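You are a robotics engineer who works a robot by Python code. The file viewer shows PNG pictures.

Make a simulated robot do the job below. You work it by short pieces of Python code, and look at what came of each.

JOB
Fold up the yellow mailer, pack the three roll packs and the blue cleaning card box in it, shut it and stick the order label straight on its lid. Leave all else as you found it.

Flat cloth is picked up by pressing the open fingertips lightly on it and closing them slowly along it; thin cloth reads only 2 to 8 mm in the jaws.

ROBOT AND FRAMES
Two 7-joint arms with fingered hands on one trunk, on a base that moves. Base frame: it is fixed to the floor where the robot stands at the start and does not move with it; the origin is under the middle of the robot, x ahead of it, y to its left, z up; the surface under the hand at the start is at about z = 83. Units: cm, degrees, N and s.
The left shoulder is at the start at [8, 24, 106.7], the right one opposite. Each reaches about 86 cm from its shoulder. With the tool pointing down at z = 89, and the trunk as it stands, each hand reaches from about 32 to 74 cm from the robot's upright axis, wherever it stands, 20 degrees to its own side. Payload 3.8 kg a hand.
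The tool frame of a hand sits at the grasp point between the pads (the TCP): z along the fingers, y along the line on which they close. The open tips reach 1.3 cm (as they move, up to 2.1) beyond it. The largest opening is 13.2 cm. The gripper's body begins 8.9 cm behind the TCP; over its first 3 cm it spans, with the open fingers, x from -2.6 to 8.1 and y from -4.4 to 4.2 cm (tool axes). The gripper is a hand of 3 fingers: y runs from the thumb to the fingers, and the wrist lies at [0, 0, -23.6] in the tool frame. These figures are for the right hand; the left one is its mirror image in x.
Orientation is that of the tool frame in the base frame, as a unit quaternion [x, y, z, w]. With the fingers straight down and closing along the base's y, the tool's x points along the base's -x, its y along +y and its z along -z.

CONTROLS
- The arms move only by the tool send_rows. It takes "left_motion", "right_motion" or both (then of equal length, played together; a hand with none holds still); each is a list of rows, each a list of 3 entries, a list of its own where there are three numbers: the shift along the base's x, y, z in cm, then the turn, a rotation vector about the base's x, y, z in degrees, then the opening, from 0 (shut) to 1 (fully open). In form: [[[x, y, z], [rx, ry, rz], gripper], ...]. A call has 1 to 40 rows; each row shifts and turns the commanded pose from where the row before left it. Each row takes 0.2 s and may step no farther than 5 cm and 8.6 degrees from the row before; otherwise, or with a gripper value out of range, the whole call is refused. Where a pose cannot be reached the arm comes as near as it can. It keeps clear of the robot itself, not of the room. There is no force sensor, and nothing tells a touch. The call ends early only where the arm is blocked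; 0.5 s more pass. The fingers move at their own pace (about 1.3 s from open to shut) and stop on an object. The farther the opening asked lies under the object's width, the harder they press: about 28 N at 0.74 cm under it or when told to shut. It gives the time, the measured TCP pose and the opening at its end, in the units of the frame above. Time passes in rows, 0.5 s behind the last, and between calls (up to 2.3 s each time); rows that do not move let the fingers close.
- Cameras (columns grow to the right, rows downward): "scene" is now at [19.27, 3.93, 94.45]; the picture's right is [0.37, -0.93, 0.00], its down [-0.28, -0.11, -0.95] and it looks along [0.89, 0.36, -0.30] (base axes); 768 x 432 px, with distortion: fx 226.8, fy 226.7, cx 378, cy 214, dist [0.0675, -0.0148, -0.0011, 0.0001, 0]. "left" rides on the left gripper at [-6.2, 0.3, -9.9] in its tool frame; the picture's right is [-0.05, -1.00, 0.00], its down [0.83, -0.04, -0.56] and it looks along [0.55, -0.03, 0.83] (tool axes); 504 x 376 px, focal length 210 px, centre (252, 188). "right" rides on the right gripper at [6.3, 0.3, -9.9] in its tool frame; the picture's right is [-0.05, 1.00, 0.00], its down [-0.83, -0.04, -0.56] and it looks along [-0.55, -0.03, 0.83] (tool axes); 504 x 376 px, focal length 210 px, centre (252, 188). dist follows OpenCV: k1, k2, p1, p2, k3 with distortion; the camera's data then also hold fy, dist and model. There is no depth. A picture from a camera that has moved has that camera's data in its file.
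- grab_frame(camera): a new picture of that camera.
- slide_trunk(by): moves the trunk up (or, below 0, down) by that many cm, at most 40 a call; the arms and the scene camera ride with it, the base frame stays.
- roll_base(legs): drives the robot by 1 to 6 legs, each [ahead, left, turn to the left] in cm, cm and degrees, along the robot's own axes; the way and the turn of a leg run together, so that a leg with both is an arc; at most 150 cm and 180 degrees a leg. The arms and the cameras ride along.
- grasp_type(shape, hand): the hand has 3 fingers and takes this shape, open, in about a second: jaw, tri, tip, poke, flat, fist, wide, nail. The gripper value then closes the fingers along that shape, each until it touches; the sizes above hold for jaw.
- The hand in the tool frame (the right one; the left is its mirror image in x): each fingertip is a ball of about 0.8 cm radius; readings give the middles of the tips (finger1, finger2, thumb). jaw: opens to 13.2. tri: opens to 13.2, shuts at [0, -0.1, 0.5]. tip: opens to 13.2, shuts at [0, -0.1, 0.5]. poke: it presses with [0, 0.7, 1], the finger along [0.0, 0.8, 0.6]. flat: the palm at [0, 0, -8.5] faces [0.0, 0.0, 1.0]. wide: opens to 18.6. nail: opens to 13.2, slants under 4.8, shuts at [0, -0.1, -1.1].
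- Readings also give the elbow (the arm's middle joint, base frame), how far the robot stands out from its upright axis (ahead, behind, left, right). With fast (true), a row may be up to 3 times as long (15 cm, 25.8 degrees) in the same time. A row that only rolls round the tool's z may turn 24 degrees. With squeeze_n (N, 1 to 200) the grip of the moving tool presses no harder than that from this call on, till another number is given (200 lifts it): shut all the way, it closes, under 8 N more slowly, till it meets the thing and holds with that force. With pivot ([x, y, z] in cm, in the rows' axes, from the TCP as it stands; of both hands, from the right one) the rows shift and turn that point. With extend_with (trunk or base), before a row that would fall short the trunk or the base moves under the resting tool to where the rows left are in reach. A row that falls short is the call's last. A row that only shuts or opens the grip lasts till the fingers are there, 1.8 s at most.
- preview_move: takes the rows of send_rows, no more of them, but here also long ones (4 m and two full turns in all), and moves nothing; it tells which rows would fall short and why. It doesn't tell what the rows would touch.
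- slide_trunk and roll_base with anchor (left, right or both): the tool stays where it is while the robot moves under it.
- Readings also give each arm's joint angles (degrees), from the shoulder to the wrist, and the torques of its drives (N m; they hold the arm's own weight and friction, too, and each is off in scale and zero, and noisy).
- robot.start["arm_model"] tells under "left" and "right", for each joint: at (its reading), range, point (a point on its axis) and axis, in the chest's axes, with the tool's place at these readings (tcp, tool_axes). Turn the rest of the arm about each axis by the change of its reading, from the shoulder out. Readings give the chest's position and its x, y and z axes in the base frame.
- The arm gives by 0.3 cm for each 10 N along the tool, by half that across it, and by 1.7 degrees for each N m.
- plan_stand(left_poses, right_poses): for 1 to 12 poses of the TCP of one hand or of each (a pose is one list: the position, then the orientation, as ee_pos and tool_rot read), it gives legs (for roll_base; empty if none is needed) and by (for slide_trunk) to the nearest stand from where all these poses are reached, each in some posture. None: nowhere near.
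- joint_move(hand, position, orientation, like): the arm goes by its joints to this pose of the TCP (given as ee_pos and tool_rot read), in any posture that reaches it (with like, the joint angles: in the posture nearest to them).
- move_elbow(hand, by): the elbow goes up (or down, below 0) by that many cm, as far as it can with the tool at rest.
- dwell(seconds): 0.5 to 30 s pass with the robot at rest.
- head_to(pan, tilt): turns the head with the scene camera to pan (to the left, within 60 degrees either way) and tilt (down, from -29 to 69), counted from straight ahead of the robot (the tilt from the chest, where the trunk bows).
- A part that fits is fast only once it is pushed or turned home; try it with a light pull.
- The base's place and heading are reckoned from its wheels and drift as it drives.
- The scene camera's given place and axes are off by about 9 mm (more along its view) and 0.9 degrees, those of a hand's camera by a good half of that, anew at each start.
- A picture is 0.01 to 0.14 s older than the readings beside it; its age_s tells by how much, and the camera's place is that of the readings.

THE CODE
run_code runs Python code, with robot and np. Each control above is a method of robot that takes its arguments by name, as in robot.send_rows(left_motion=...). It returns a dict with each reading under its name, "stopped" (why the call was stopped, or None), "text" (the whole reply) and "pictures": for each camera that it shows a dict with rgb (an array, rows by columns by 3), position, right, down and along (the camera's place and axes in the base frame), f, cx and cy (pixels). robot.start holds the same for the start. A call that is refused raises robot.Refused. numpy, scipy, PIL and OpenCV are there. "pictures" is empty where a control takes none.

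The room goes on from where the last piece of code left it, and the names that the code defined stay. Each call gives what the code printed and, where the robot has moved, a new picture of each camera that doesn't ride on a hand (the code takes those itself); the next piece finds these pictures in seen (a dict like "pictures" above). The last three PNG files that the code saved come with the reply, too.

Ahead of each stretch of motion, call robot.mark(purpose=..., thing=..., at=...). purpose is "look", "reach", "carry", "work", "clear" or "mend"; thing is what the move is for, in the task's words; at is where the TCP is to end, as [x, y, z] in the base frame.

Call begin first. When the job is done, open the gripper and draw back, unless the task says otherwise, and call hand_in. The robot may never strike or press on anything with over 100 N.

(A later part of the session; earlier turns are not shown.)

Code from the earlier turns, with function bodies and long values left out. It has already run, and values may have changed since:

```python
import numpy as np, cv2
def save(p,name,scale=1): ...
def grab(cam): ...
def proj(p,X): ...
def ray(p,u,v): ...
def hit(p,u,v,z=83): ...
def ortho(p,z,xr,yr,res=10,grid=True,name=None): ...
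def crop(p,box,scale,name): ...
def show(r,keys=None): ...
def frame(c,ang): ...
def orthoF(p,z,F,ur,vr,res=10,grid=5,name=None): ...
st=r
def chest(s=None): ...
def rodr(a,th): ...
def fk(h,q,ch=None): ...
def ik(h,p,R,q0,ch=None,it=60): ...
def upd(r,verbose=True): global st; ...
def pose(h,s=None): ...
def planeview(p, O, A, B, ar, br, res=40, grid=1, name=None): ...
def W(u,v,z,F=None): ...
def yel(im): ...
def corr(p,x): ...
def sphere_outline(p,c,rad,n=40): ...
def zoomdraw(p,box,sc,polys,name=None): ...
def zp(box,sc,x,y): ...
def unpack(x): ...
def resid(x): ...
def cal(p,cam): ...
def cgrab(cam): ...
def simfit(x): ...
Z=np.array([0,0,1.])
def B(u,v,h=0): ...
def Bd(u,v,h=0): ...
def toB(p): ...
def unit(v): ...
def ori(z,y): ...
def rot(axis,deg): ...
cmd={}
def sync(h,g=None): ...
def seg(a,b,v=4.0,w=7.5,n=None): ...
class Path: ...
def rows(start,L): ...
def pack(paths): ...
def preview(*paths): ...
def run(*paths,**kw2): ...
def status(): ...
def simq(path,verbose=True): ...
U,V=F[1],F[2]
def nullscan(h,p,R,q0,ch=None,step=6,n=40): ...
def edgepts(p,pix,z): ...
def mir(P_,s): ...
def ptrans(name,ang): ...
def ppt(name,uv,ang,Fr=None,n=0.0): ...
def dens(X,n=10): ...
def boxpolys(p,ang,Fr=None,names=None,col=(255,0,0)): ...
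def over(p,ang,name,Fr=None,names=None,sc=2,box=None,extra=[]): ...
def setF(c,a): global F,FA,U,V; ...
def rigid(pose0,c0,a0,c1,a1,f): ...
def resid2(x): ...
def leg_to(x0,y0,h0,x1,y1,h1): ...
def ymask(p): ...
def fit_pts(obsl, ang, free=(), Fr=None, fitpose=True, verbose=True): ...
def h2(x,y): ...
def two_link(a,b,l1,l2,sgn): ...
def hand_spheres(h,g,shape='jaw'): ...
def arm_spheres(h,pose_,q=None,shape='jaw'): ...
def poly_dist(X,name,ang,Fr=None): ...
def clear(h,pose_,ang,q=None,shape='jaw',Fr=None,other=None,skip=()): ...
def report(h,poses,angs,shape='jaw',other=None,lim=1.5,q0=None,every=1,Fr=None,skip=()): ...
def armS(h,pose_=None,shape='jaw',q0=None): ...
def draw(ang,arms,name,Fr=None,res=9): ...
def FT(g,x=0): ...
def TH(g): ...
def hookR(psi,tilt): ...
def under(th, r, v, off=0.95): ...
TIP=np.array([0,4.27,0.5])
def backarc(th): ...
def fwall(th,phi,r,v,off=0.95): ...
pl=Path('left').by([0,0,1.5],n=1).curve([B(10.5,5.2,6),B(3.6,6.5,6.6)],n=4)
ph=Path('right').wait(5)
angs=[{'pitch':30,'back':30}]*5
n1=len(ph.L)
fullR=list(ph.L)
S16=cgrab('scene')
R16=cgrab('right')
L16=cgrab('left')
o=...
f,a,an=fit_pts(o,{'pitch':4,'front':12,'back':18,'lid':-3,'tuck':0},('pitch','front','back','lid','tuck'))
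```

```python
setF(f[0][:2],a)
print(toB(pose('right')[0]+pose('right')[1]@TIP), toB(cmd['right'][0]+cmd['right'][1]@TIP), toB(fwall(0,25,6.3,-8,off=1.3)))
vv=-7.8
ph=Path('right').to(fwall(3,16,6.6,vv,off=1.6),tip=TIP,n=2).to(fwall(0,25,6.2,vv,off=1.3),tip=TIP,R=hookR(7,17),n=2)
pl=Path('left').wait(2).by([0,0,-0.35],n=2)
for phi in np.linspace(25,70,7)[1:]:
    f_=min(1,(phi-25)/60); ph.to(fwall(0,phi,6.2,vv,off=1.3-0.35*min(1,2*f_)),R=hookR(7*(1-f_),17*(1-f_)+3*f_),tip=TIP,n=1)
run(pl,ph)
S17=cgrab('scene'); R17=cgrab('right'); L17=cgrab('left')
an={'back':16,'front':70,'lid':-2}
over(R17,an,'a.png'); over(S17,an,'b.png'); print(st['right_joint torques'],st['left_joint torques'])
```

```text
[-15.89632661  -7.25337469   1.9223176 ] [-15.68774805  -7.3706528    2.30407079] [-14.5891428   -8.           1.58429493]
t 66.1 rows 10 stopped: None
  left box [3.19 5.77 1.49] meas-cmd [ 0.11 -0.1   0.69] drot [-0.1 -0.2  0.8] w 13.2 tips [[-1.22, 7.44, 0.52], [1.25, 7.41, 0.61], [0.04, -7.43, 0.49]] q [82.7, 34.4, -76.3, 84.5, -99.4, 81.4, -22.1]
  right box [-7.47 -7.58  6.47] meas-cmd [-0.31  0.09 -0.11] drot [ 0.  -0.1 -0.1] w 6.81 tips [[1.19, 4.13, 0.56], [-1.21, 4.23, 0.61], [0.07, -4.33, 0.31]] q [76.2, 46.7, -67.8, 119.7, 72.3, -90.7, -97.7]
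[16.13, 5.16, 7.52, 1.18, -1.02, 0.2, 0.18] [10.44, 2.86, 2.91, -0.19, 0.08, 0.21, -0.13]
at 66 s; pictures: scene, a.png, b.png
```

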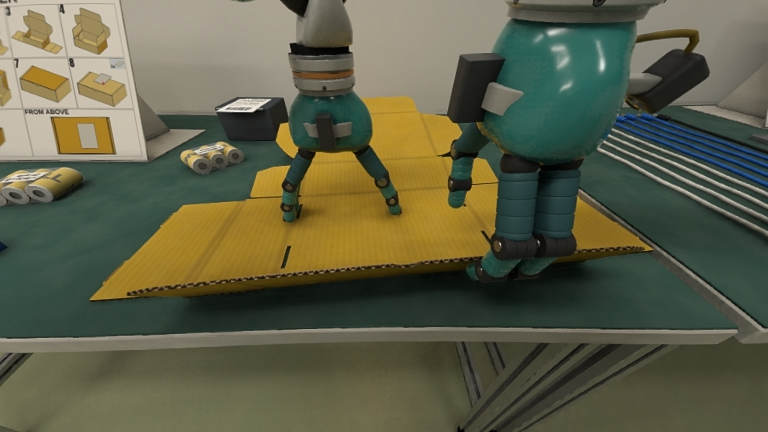

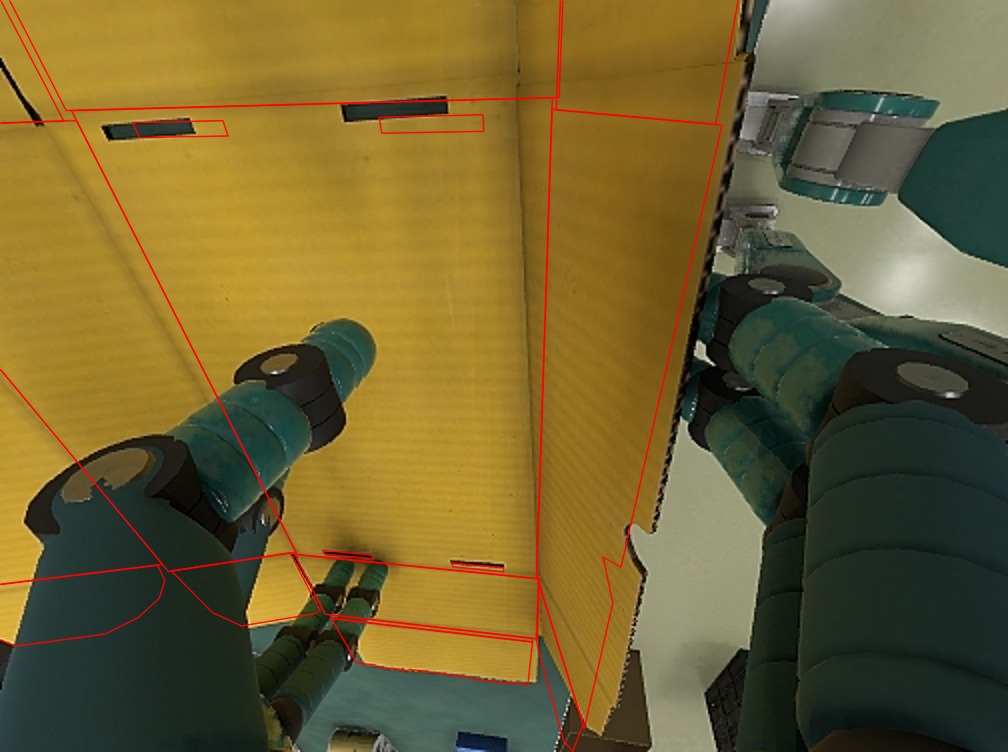

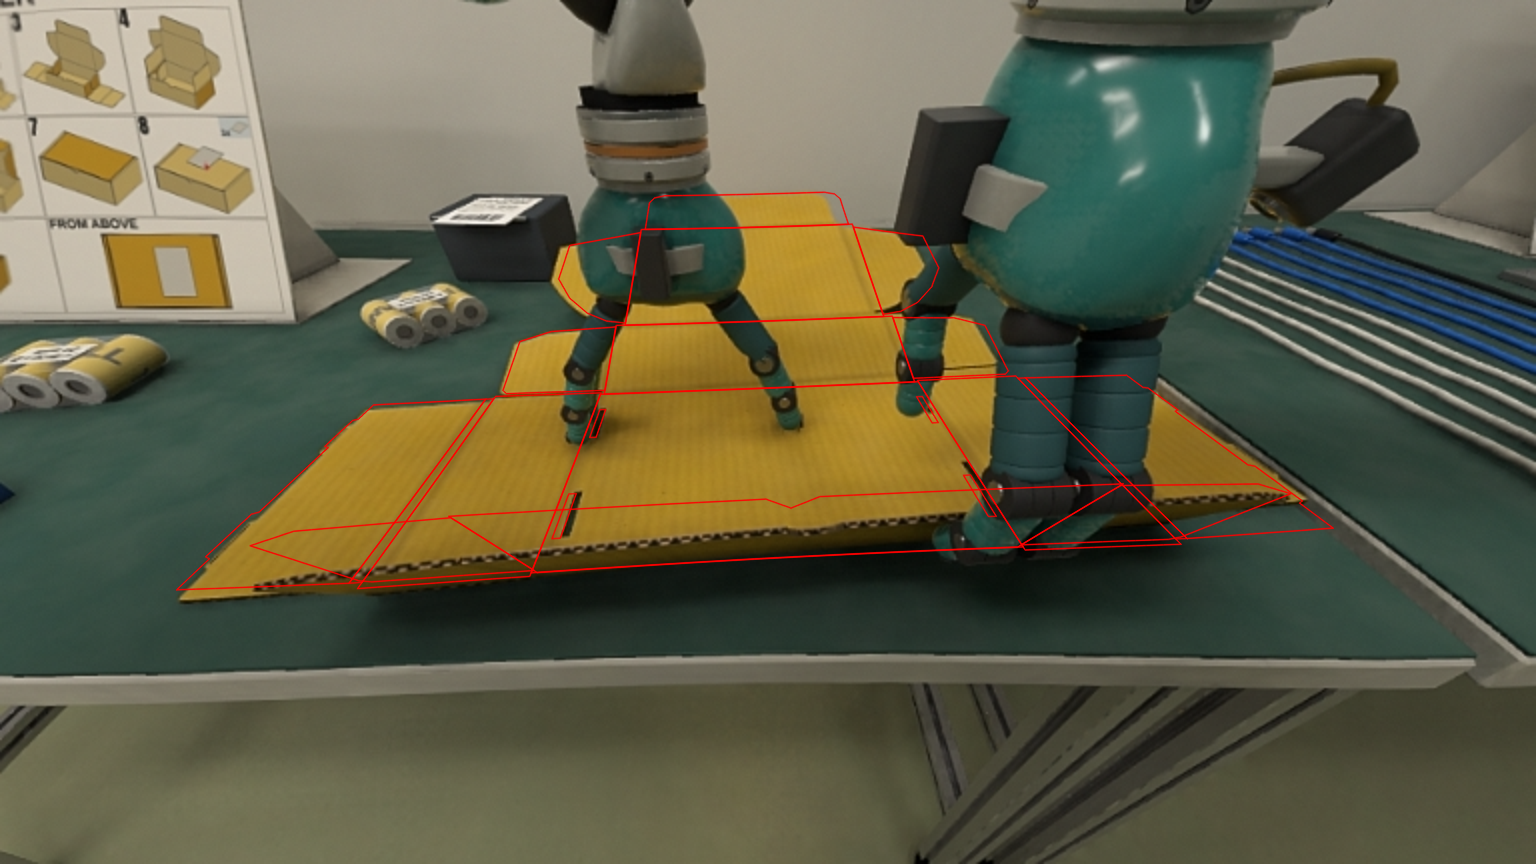

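```python
o=[(S17,'iL',(-7.88,29.87),h2(181,599)),(S17,'iR',(-7.88,-29.87),h2(1305,499)),(S17,'base',(-4.47,12.47),h2(572,514)),(S17,'feL',(-14.7,20.83),h2(256,583)),(S17,'iL',(7.88,29.87),h2(366,410)),
(R17,'front',(-16.47,-12.8),h2(747,58)),(R17,'base',(-4.47,-12.47),h2(395,109)),(R17,'base',(4.47,-12.47),h2(149,129)),(R17,'base',(-4.47,12.47),h2(477,565)),(R17,'front',(-15.4,0),h2(630,549)),
(S17,'lid',(32.9,-12),h2(841,225)),(S17,'back',(16.5,-12.0),h2(878,312)),(S17,'tuck',(40.4,-10.5),h2(820,193))]
f,a,an=fit_pts(o,{'pitch':0,'front':58,'back':16,'lid':-2,'tuck':0},('pitch','front','back','lid'))
over(S17,an,'b.png',Fr=f); over(L17,an,'a.png',Fr=f);
```

```text
du,dv,da [ 0.59 -0.3   2.41] {'pitch': np.float64(0.4), 'front': np.float64(58.1), 'back': np.float64(16.0), 'lid': np.float64(-2.4)} res [-2.2  0.3  2.8  0.7  0.5 -0.9 -2.7  0.3  0.7 -0.2 -0.   0.5 -0.4 -0.8
  0.  -1.3 -0.7 -0.7 -2.9 -9.1 -0.3 -0.7 -0.9 -0.1 -1.7  0.3]
at 66 s; pictures: b.png, a.png
```

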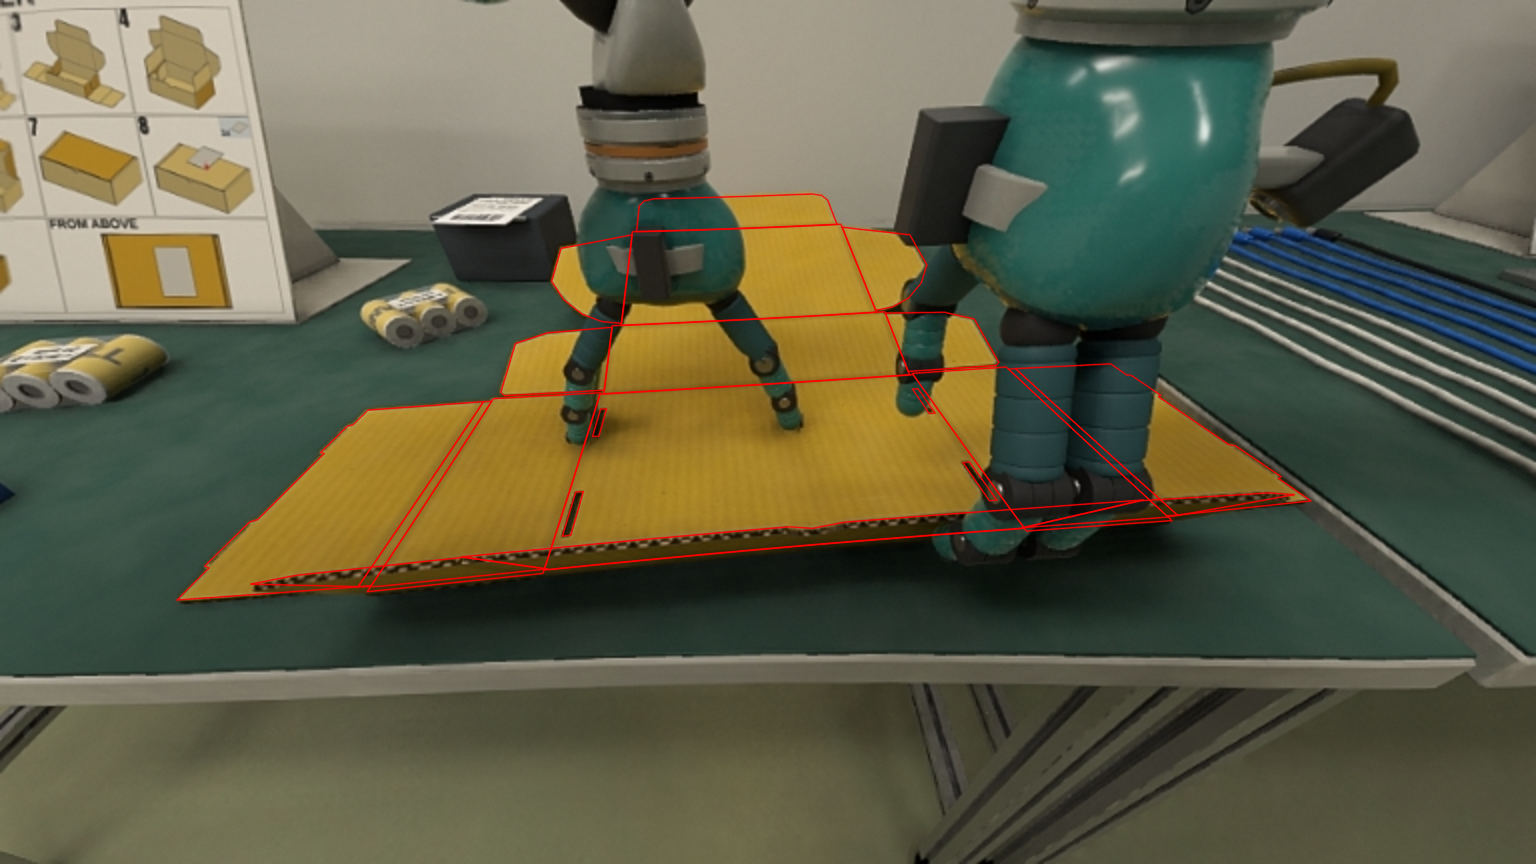

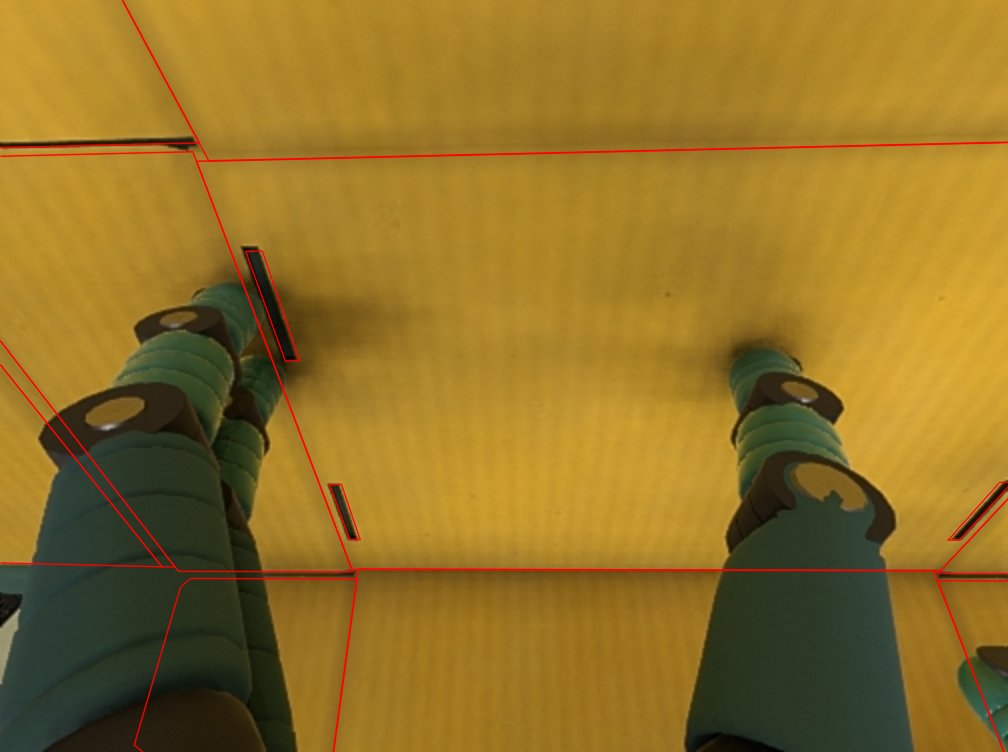

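```python
setF(f[0][:2],a)
vv=toB(cmd['right'][0]+cmd['right'][1]@TIP)[1]; print(vv)
pl=Path('left').by([0,0,-0.8],n=2)
ph=Path('right').wait(1); angs=[an]
for phi in np.linspace(60,128,9)[1:]:
    f_=min(1,(phi-60)/30); ph.to(fwall(0,phi,6.2,vv,off=0.9),R=hookR(0,6*(1-f_)),tip=TIP,n=1); angs.append({**an,'front':phi})
report('right',ph.L,angs,every=4,other=armS('left'),lim=3.0); report('left',[cmd['left']],angs[-1],lim=3)
robot.mark(purpose='work',thing='the front wall of the yellow mailer',at=ph.last[0].round(1).tolist())
run(pl,ph)
S18=cgrab('scene'); R18=cgrab('right'); L18=cgrab('left')
an={'back':16,'front':125,'lid':-2}
over(R18,an,'a.png'); over(S18,an,'b.png'); over(L18,an,'c.png'); print(st['right_joint torques'],st['left_joint torques'])
```

```text
-6.992619978156521
0 [-8.  -7.   6.6] q [76, 47, -68, 119, 73, -91, -98]  {'front': (-0.49, 'f2d')}
4 [-4.5 -7.   6.8] q [79, 43, -67, 105, 80, -91, -109]  {'front': (-0.09, 'f1d')}
8 [-1. -7.  6.] q [80, 41, -67, 96, 80, -90, -115]  {'front': (-0.21, 'f1d')}
0 [2.7 6.1 0.8] q [82, 34, -77, 84, -100, 81, -23]  {'base': (-0.76, 'thd'), 'back': (2.86, 'f1d'), 'oL': (-0.76, 'f2d'), 'table': (-0.5, 'f1d')}
t 68.4 rows 9 stopped: None
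  left box [2.94 5.81 1.39] meas-cmd [ 0.19 -0.25  1.39] drot [ 0.1 -0.2  0.8] w 13.16 tips [[-1.22, 7.44, 0.52], [1.28, 7.33, 0.56], [-0.04, -7.49, 0.41]] q [82.7, 34.1, -76.4, 84.0, -99.5, 81.5, -22.2]
  right box [-1.2  -6.94  5.91] meas-cmd [-0.25  0.05 -0.13] drot [0.3 0.  0.2] w 6.87 tips [[1.22, 4.23, 0.54], [-1.21, 4.29, 0.55], [0.07, -4.33, 0.31]] q [79.2, 40.8, -66.9, 96.8, 79.6, -90.2, -115.0]
[17.94, 5.36, 7.38, 1.13, -1.15, 0.38, 0.13] [4.34, 2.84, -0.92, -0.42, -0.07, -0.31, -0.13]
at 68 s; pictures: scene, a.png, b.png, c.png
```

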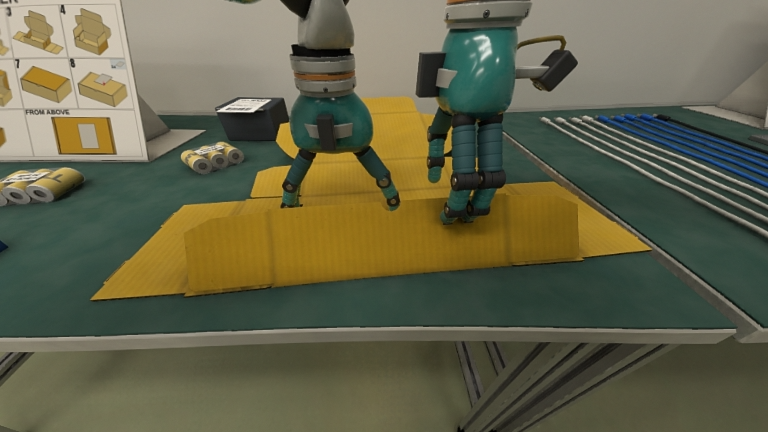

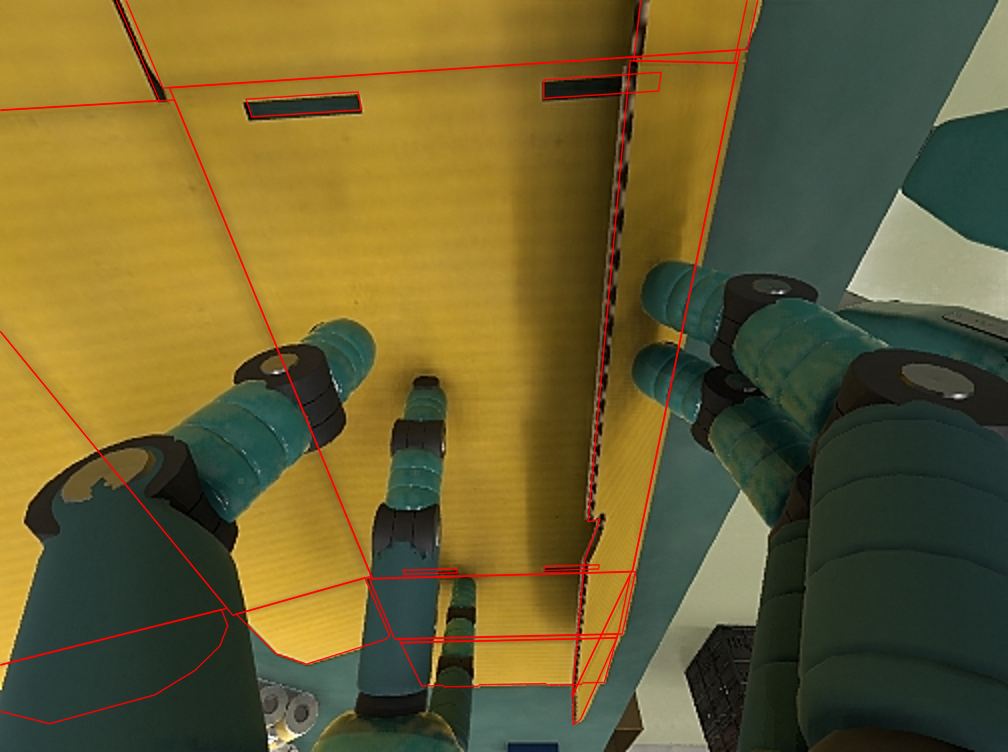

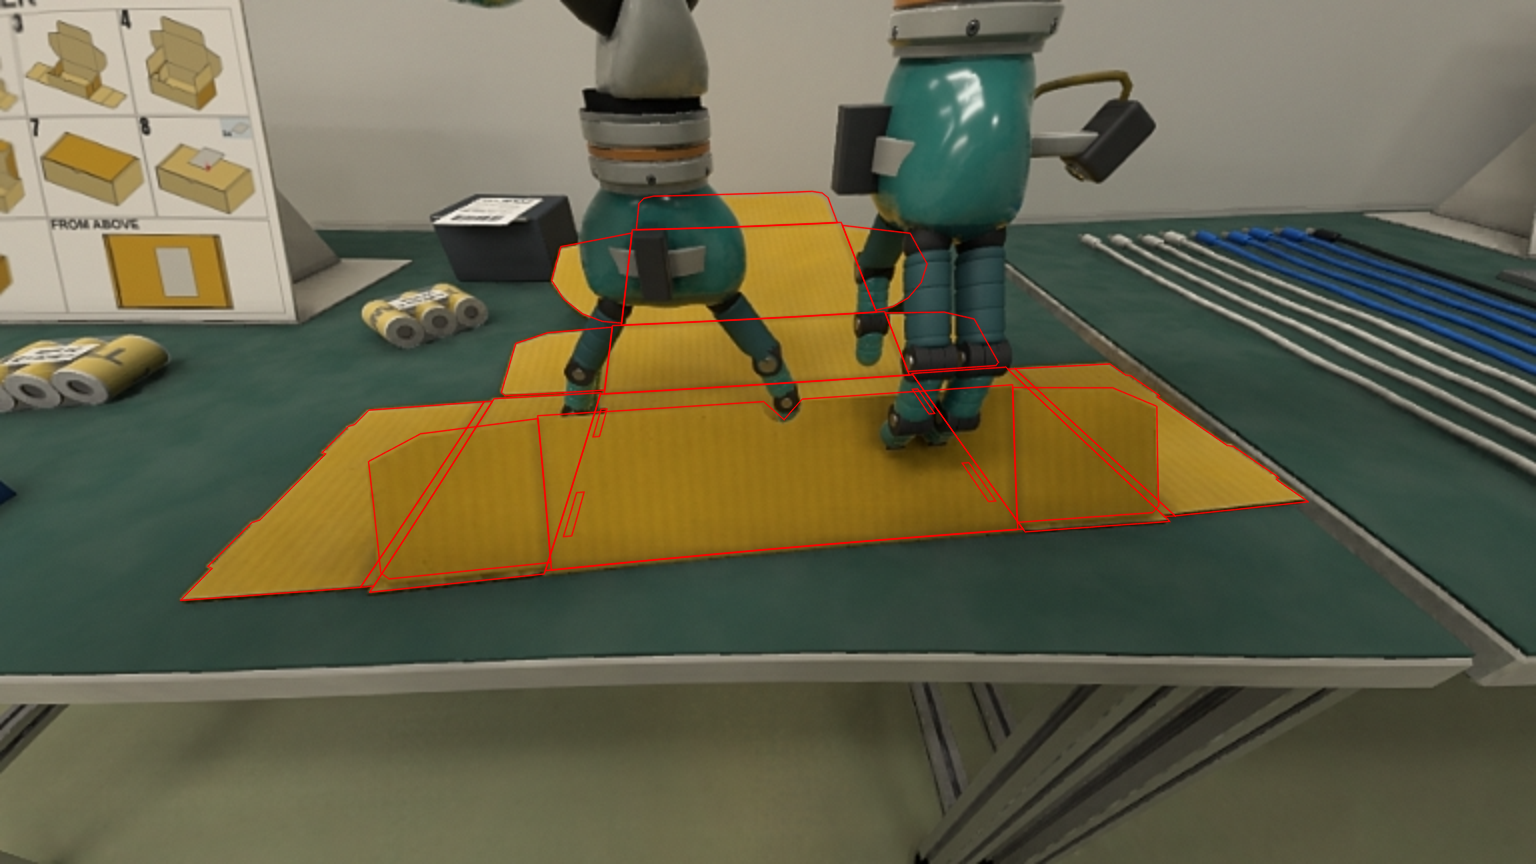

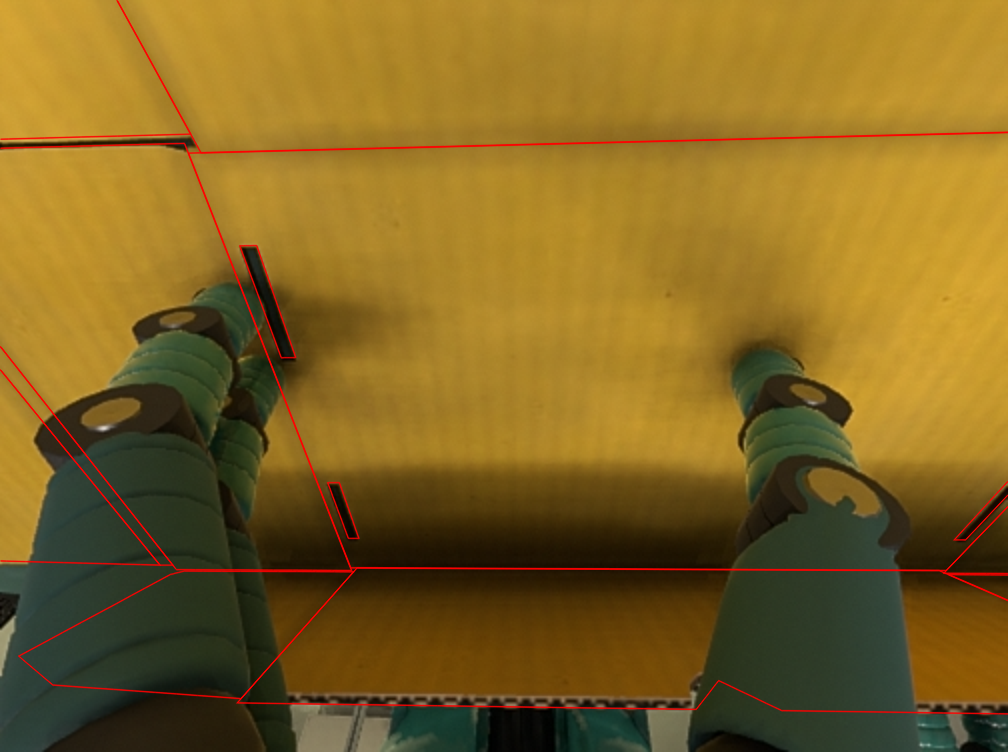

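```python
ph=Path('right')
for phi in (112,96,80,68): ph.to(fwall(0,phi,6.2,vv,off=1.0),tip=TIP,n=1)
robot.mark(purpose='clear',thing='the front wall of the yellow mailer',at=ph.last[0].round(1).tolist())
run(ph)
S19=cgrab('scene'); R19=cgrab('right'); L19=cgrab('left')
an={'back':16,'front':90,'lid':-2}
over(R19,an,'a.png'); over(S19,an,'b.png'); print(st['right_joint torques'],st['left_joint torques'])
```

```text
t 70.3 rows 4 stopped: None
  left box [2.94 5.77 1.38] meas-cmd [ 0.19 -0.29  1.38] drot [ 0.1 -0.2  0.8] w 13.07 tips [[-1.22, 7.44, 0.52], [1.28, 7.33, 0.56], [-0.04, -7.49, 0.41]] q [82.7, 34.1, -76.4, 84.1, -99.5, 81.4, -22.2]
  right box [-7.48 -6.92  5.87] meas-cmd [-0.17  0.07 -0.1 ] drot [ 0.3 -0.1  0.1] w 6.91 tips [[1.15, 4.26, 0.63], [-1.21, 4.29, 0.55], [0.07, -4.33, 0.31]] q [76.3, 44.6, -66.9, 111.6, 78.4, -91.1, -104.8]
[15.15, 5.01, 6.44, 1.78, -0.32, 0.16, 0.02] [4.79, 2.08, -1.35, -1.18, -0.14, -0.15, -0.12]
at 70 s; pictures: scene, a.png, b.png
```

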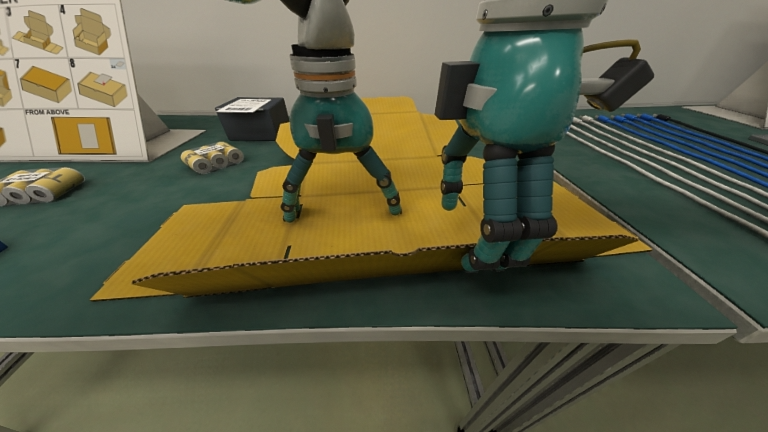

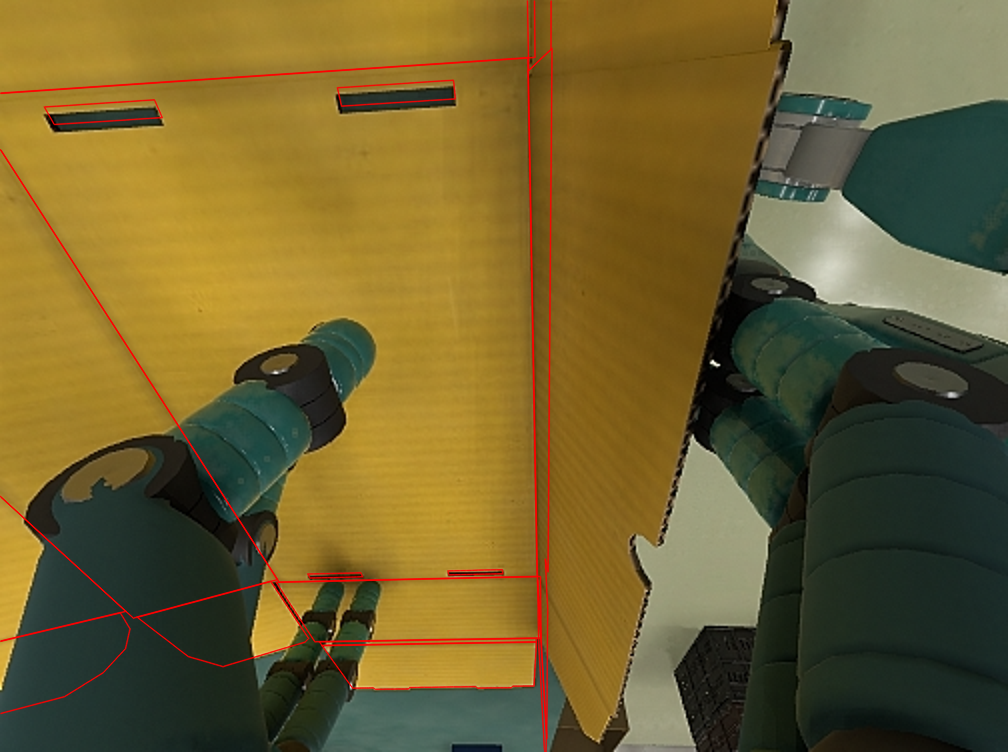

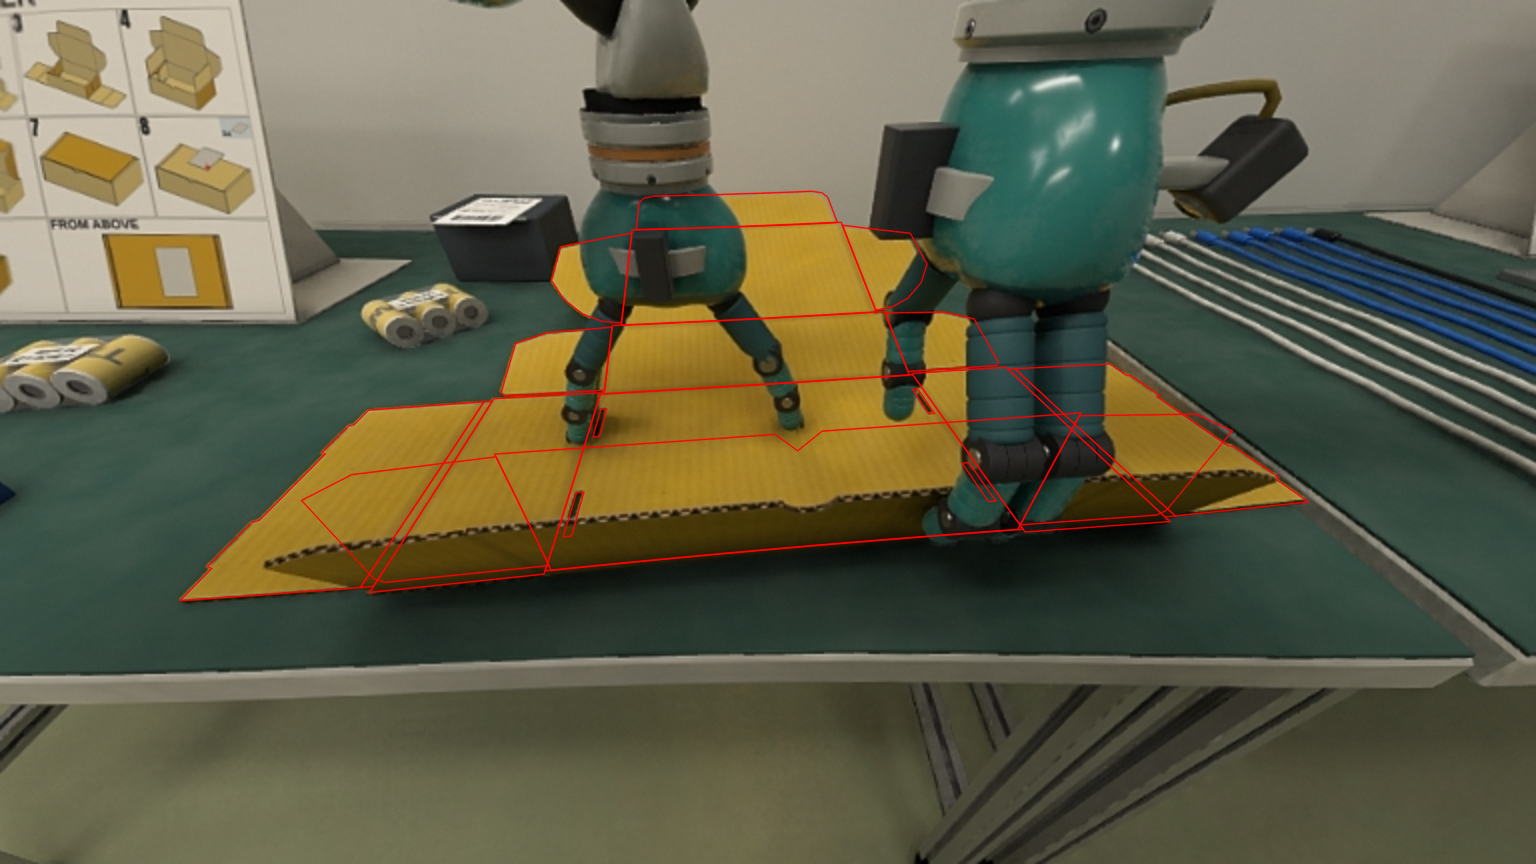

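```python
ph=Path('right'); angs=[]
for phi in np.linspace(68,155,7)[1:]:
    ph.to(fwall(0,phi,6.2,vv,off=0.9+0.25*max(0,(phi-110)/50)),tip=TIP,n=1); angs.append({**an,'front':phi})
end=Path('right',ph.last).to(fwall(0,177,6.2,vv,off=1.2),tip=TIP,n=1)
report('right',[ph.last,end.last],[angs[-1],{**an,'front':177}],other=armS('left'),lim=3.0); report('left',[cmd['left']],{**an,'front':177},lim=3)
robot.mark(purpose='work',thing='the front wall of the yellow mailer',at=end.last[0].round(1).tolist())
run(ph)
S20=cgrab('scene'); R20=cgrab('right'); L20=cgrab('left')
an={'back':16,'front':153,'lid':-2}
over(R20,an,'a.png'); over(S20,an,'b.png'); print(st['right_joint torques'],st['left_joint torques'])
```

```text
0 [ 1.1 -7.   4.2] q [79, 38, -68, 90, 78, -89, -119]  {'base': (2.72, 'f1d'), 'front': (-0.0, 'f1d'), 'table': (2.94, 'f1d')}
1 [ 2.1 -7.   2.1] q [78, 36, -69, 86, 77, -87, -121]  {'base': (0.6, 'f1d'), 'front': (0.06, 'f1d'), 'back': (1.61, 'thd'), 'table': (0.82, 'f1d')}
0 [2.7 6.1 0. ] q [81, 34, -77, 84, -100, 80, -23]  {'base': (-0.84, 'thd'), 'front': (1.29, 'thd'), 'back': (2.8, 'f1d'), 'feL': (1.62, 'f2d'), 'oL': (-0.84, 'f1d'), 'table': (-0.8, 'f1d')}
t 71.9 rows 6 stopped: None
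  left box [2.93 5.8  1.4 ] meas-cmd [ 0.19 -0.26  1.4 ] drot [ 0.3 -0.3  0.6] w 13.21 tips [[-1.22, 7.44, 0.52], [1.28, 7.33, 0.56], [-0.04, -7.49, 0.41]] q [82.6, 34.0, -76.5, 83.8, -99.7, 81.3, -22.4]
  right box [ 0.71 -6.9   4.83] meas-cmd [-0.37  0.09  0.59] drot [-0.   1.1  0.4] w 7.54 tips [[1.22, 5.0, 0.48], [-1.15, 4.97, 0.51], [0.07, -4.33, 0.31]] q [79.0, 37.9, -67.1, 89.4, 79.4, -89.6, -119.9]
[13.92, 4.9, 4.39, -1.01, -2.8, 1.97, 0.22] [3.68, 2.03, -1.14, 0.08, 0.45, -0.22, -0.04]
at 72 s; pictures: scene, a.png, b.png
```

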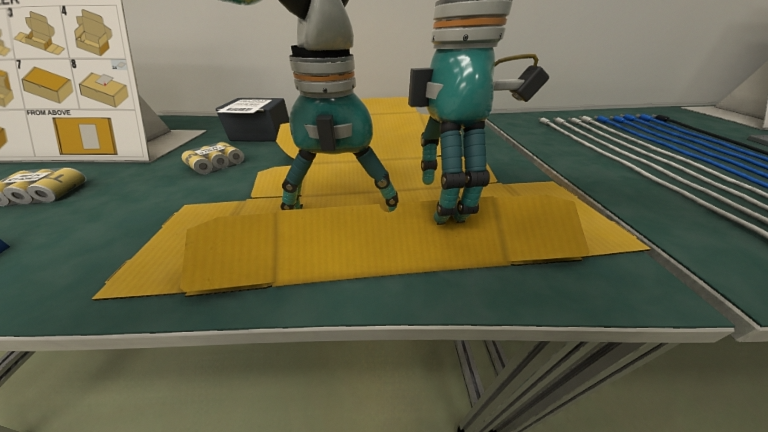

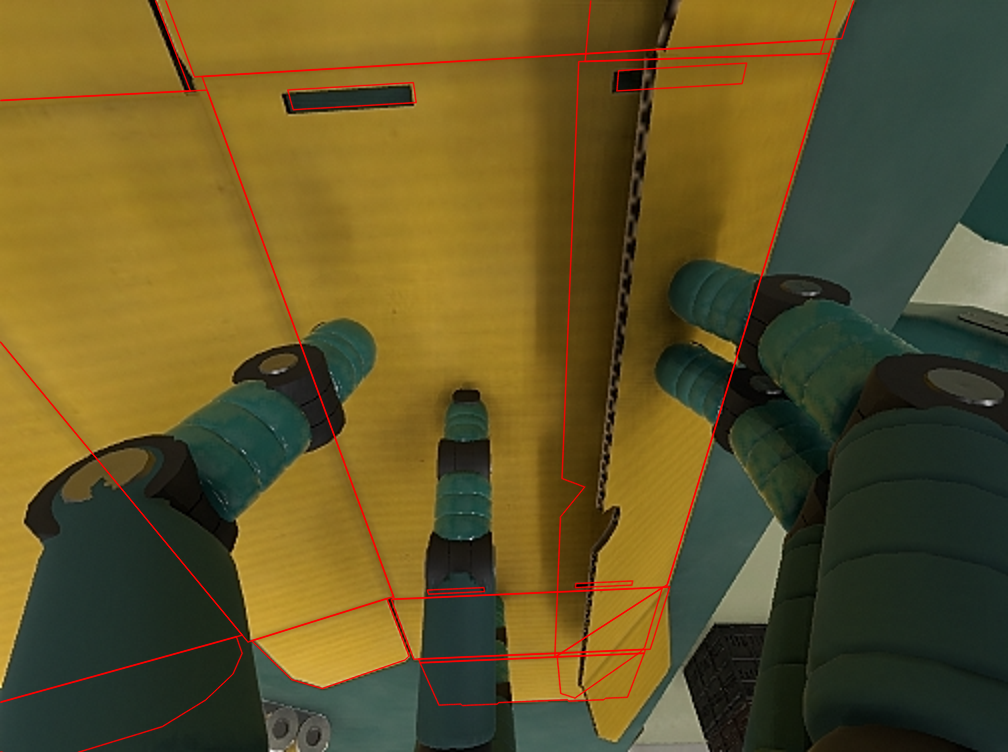

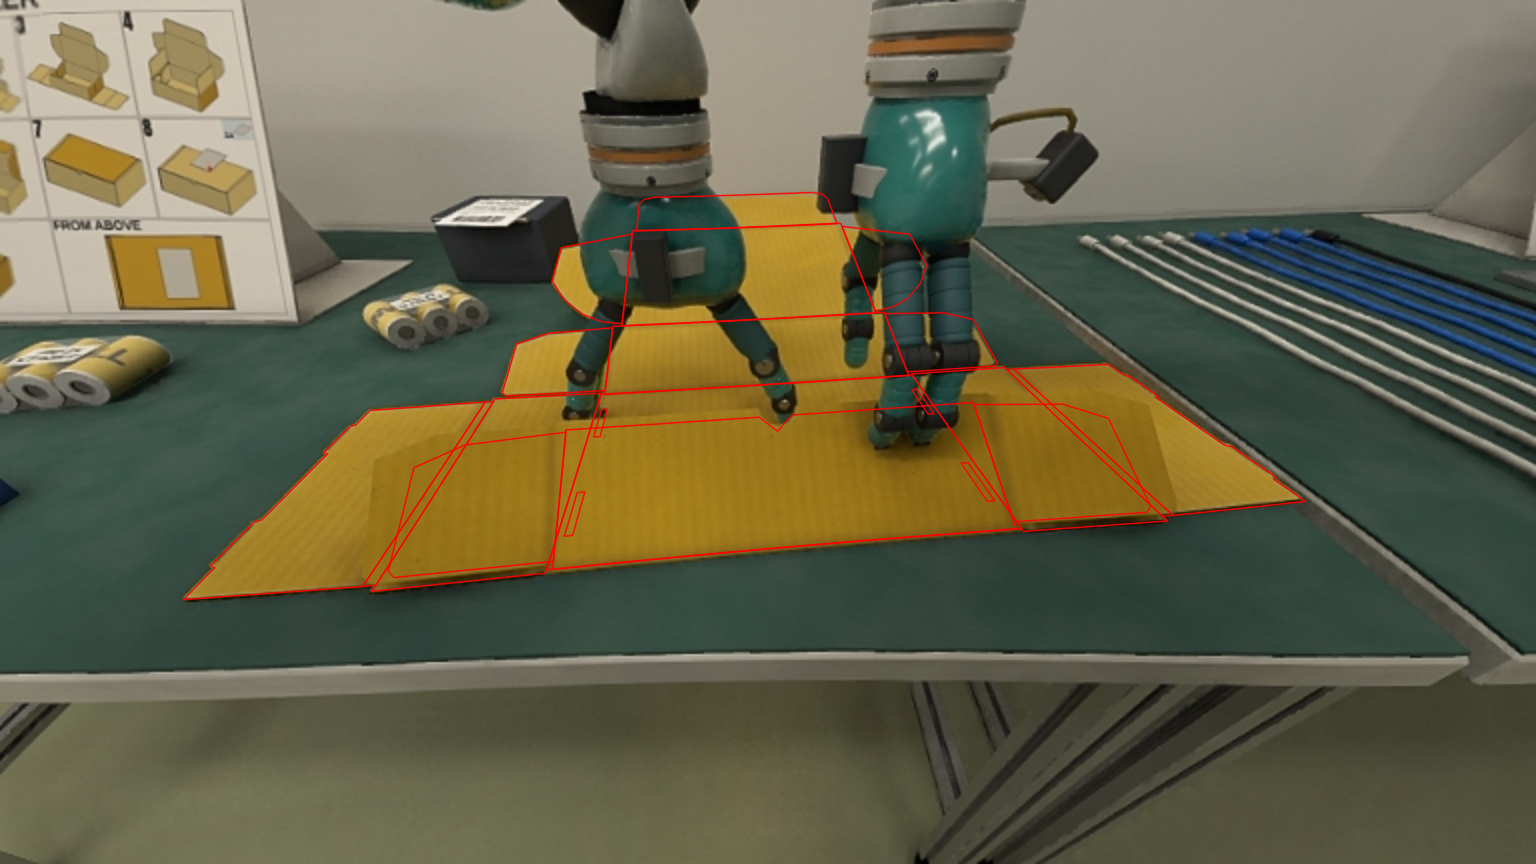

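```python
o=[(S20,'front',(-16.47,12.8),h2(555,422)),(S20,'front',(-16.47,-12.8),h2(993,394)),(S20,'feL',(-14.7,20.83),h2(375,459)),(S20,'feR',(-14.7,-20.83),h2(1149,405)),(R20,'front',(-16.47,-12.8),h2(655,50)),(R20,'feL',(-14.7,20.83),h2(598,741)),(R20,'front',(-16.47,12.8),h2(580,686))]
fit_pts(o,{'front':139,'feL':0,'feR':0},('front','feL','feR'),fitpose=False)
ph=Path('right')
for phi in (130,112,94,76,60,50): ph.to(fwall(0,phi,6.2,vv,off=1.0+0.5*(phi<65)),tip=TIP,n=1)
robot.mark(purpose='clear',thing='the front wall of the yellow mailer',at=ph.last[0].round(1).tolist())
run(ph)
S21=cgrab('scene'); R21=cgrab('right'); L21=cgrab('left')
an={'back':16,'front':70,'lid':-2}
over(R21,an,'a.png'); over(S21,an,'b.png'); print(st['right_joint torques'],st['left_joint torques'])
```

```text
du,dv,da [0. 0. 0.] {'front': np.float64(140.0), 'feL': np.float64(-10.1), 'feR': np.float64(-11.0)} res [-0.5 -1.4 -2.3 -1.6  1.2 -0.9 -0.2 -0.9  0.1  1.1  5.2 -0.5 -1.   1.8]
t 74.1 rows 6 stopped: None
  left box [2.95 5.8  1.38] meas-cmd [ 0.2  -0.26  1.38] drot [ 0.2 -0.2  0.5] w 13.12 tips [[-1.22, 7.44, 0.52], [1.28, 7.33, 0.56], [-0.04, -7.49, 0.41]] q [82.7, 34.1, -76.4, 84.2, -99.6, 81.4, -22.3]
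  right box [-9.2  -7.03  4.41] meas-cmd [-0.   -0.03  0.02] drot [ 0.4 -0.3 -0.1] w 6.87 tips [[1.18, 4.24, 0.61], [-1.26, 4.27, 0.47], [0.01, -4.36, 0.46]] q [73.9, 44.9, -67.5, 115.0, 75.9, -90.9, -102.0]
[13.35, 4.57, 6.65, 2.6, 0.06, -0.05, 0.06] [4.52, 2.9, -0.53, -0.73, -0.18, -0.52, -0.1]
at 74 s; pictures: scene, a.png, b.png
```

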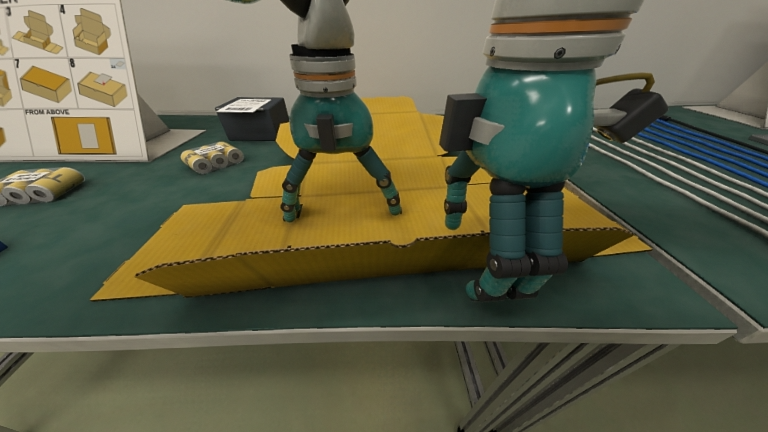

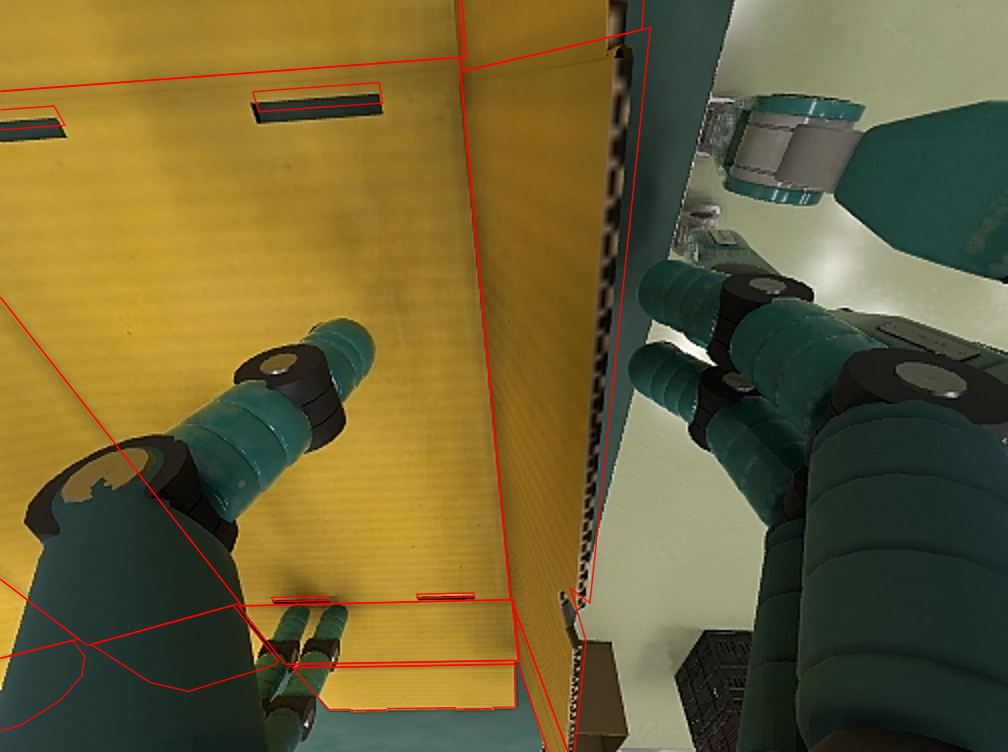

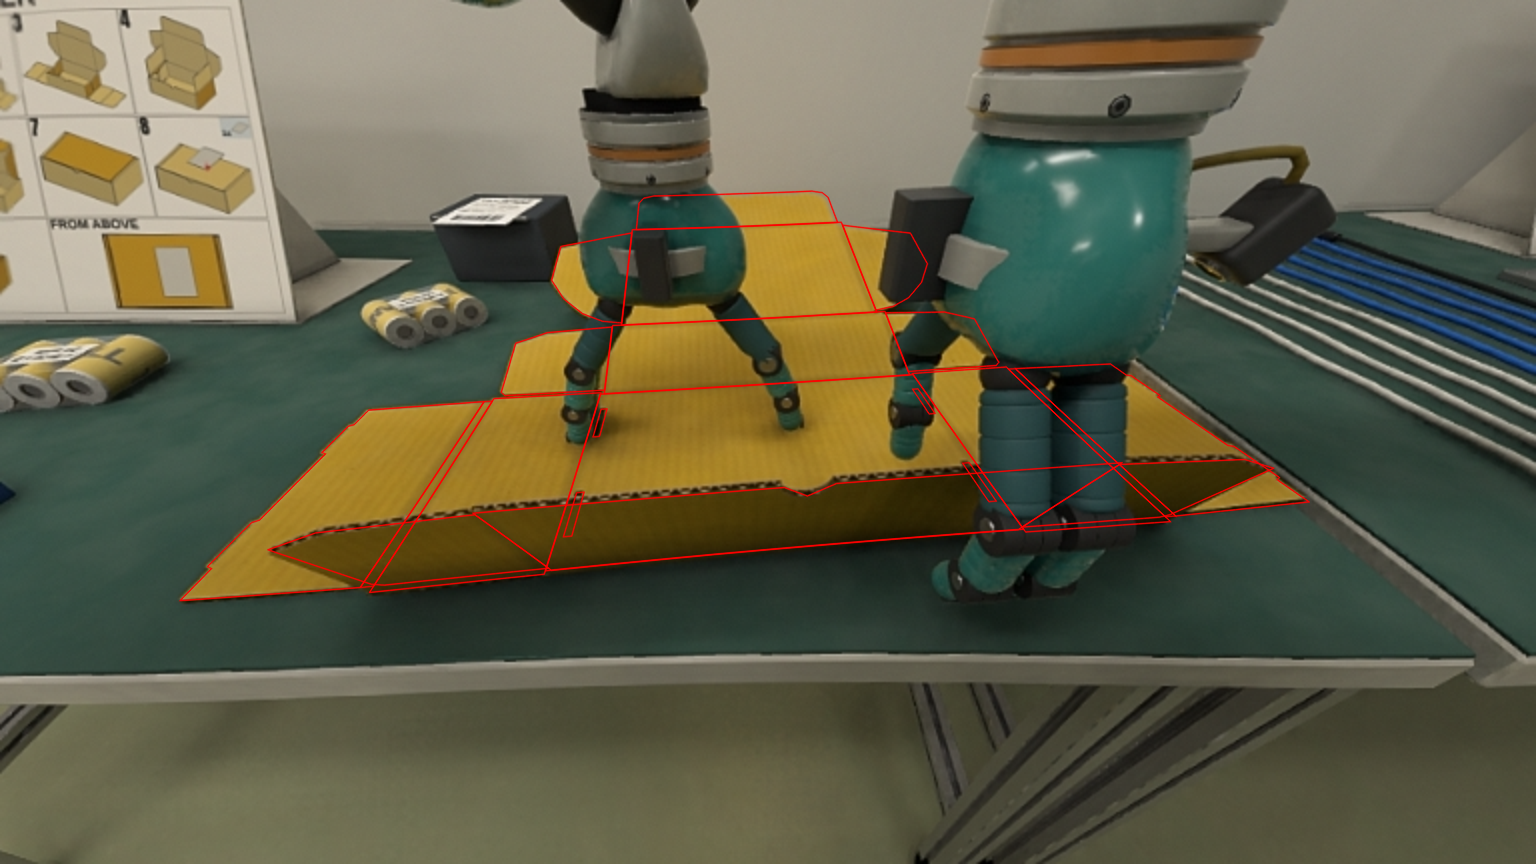

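```python
AN={'back':16,'front':72,'lid':-2}
print('shoulders',toB(fk('left',st['left_joint angles'])[2][1]).round(1),toB(fk('right',st['right_joint angles'])[2][1]).round(1),'cam',toB(S21['position']).round(1))
for lean in (20,28,35):
    Rh=rot(V,-lean)@ori(-Z,V)
    ph=Path('right').by(Bd(0,0,6),n=2).curve([B(-7,-5,13),B(-4.2,-1.5,8),B(-4.2,-1.5,1.4)],R=Rh,g=1.0)
    print('lean',lean); preview(ph)
    for th in (125,135): report('right',[ph.last],{**AN,'back':th,'lid':4},lim=2,q0=simq(ph,False)[-1][:7])
```

```text
shoulders [-40.4  28.5  35.9] [-45.  -18.9  35.6] cam [-23.8   3.3  21. ]
lean 20
15 rows: every row is in reach
right fingertips at the last pose, as now bent (base frame): [[28.2, -3.2, 83.3], [30.3, -2.6, 84.2], [31.2, -11.3, 83.9]]
0 [-4.2 -1.5  1.4] q [66, 32, -66, 113, 45, -94, -9]  {'base': (-0.5, 'f1d'), 'front': (0.98, 'cam'), 'lid': (0.18, 'wrist'), 'tuck': (-3.12, 'wrist'), 'table': (-0.28, 'f1d')}
0 [-4.2 -1.5  1.4] q [66, 32, -66, 113, 45, -94, -9]  {'base': (-0.5, 'f1d'), 'front': (0.98, 'cam'), 'lid': (-3.29, 'body'), 'tuck': (-3.68, 'body'), 'table': (-0.28, 'f1d')}
lean 28
15 rows: every row is in reach
right fingertips at the last pose, as now bent (base frame): [[28.3, -3.1, 83.2], [30.3, -2.6, 84.4], [31.3, -11.2, 83.9]]
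0 [-4.2 -1.5  1.4] q [62, 32, -67, 118, 34, -95, -7]  {'base': (-0.62, 'f1d'), 'front': (0.53, 'f1p'), 'tuck': (0.07, 'wrist'), 'table': (-0.4, 'f1d')}
0 [-4.2 -1.5  1.4] q [62, 32, -67, 118, 34, -95, -7]  {'base': (-0.62, 'f1d'), 'front': (0.53, 'f1p'), 'lid': (-1.43, 'body'), 'tuck': (-4.64, 'wrist'), 'table': (-0.4, 'f1d')}
lean 35
15 rows: every row is in reach
right fingertips at the last pose, as now bent (base frame): [[28.4, -3.1, 83.1], [30.3, -2.6, 84.6], [31.3, -11.2, 84.0]]
0 [-4.2 -1.5  1.4] q [59, 32, -68, 121, 23, -97, -6]  {'base': (-0.72, 'f1d'), 'front': (-0.61, 'f1p'), 'table': (-0.5, 'f1d')}
0 [-4.2 -1.5  1.4] q [59, 32, -68, 121, 23, -97, -6]  {'base': (-0.72, 'f1d'), 'front': (-0.61, 'f1p'), 'lid': (0.19, 'block'), 'tuck': (-2.59, 'wrist'), 'table': (-0.5, 'f1d')}
at 74 s; pictures: scene
```

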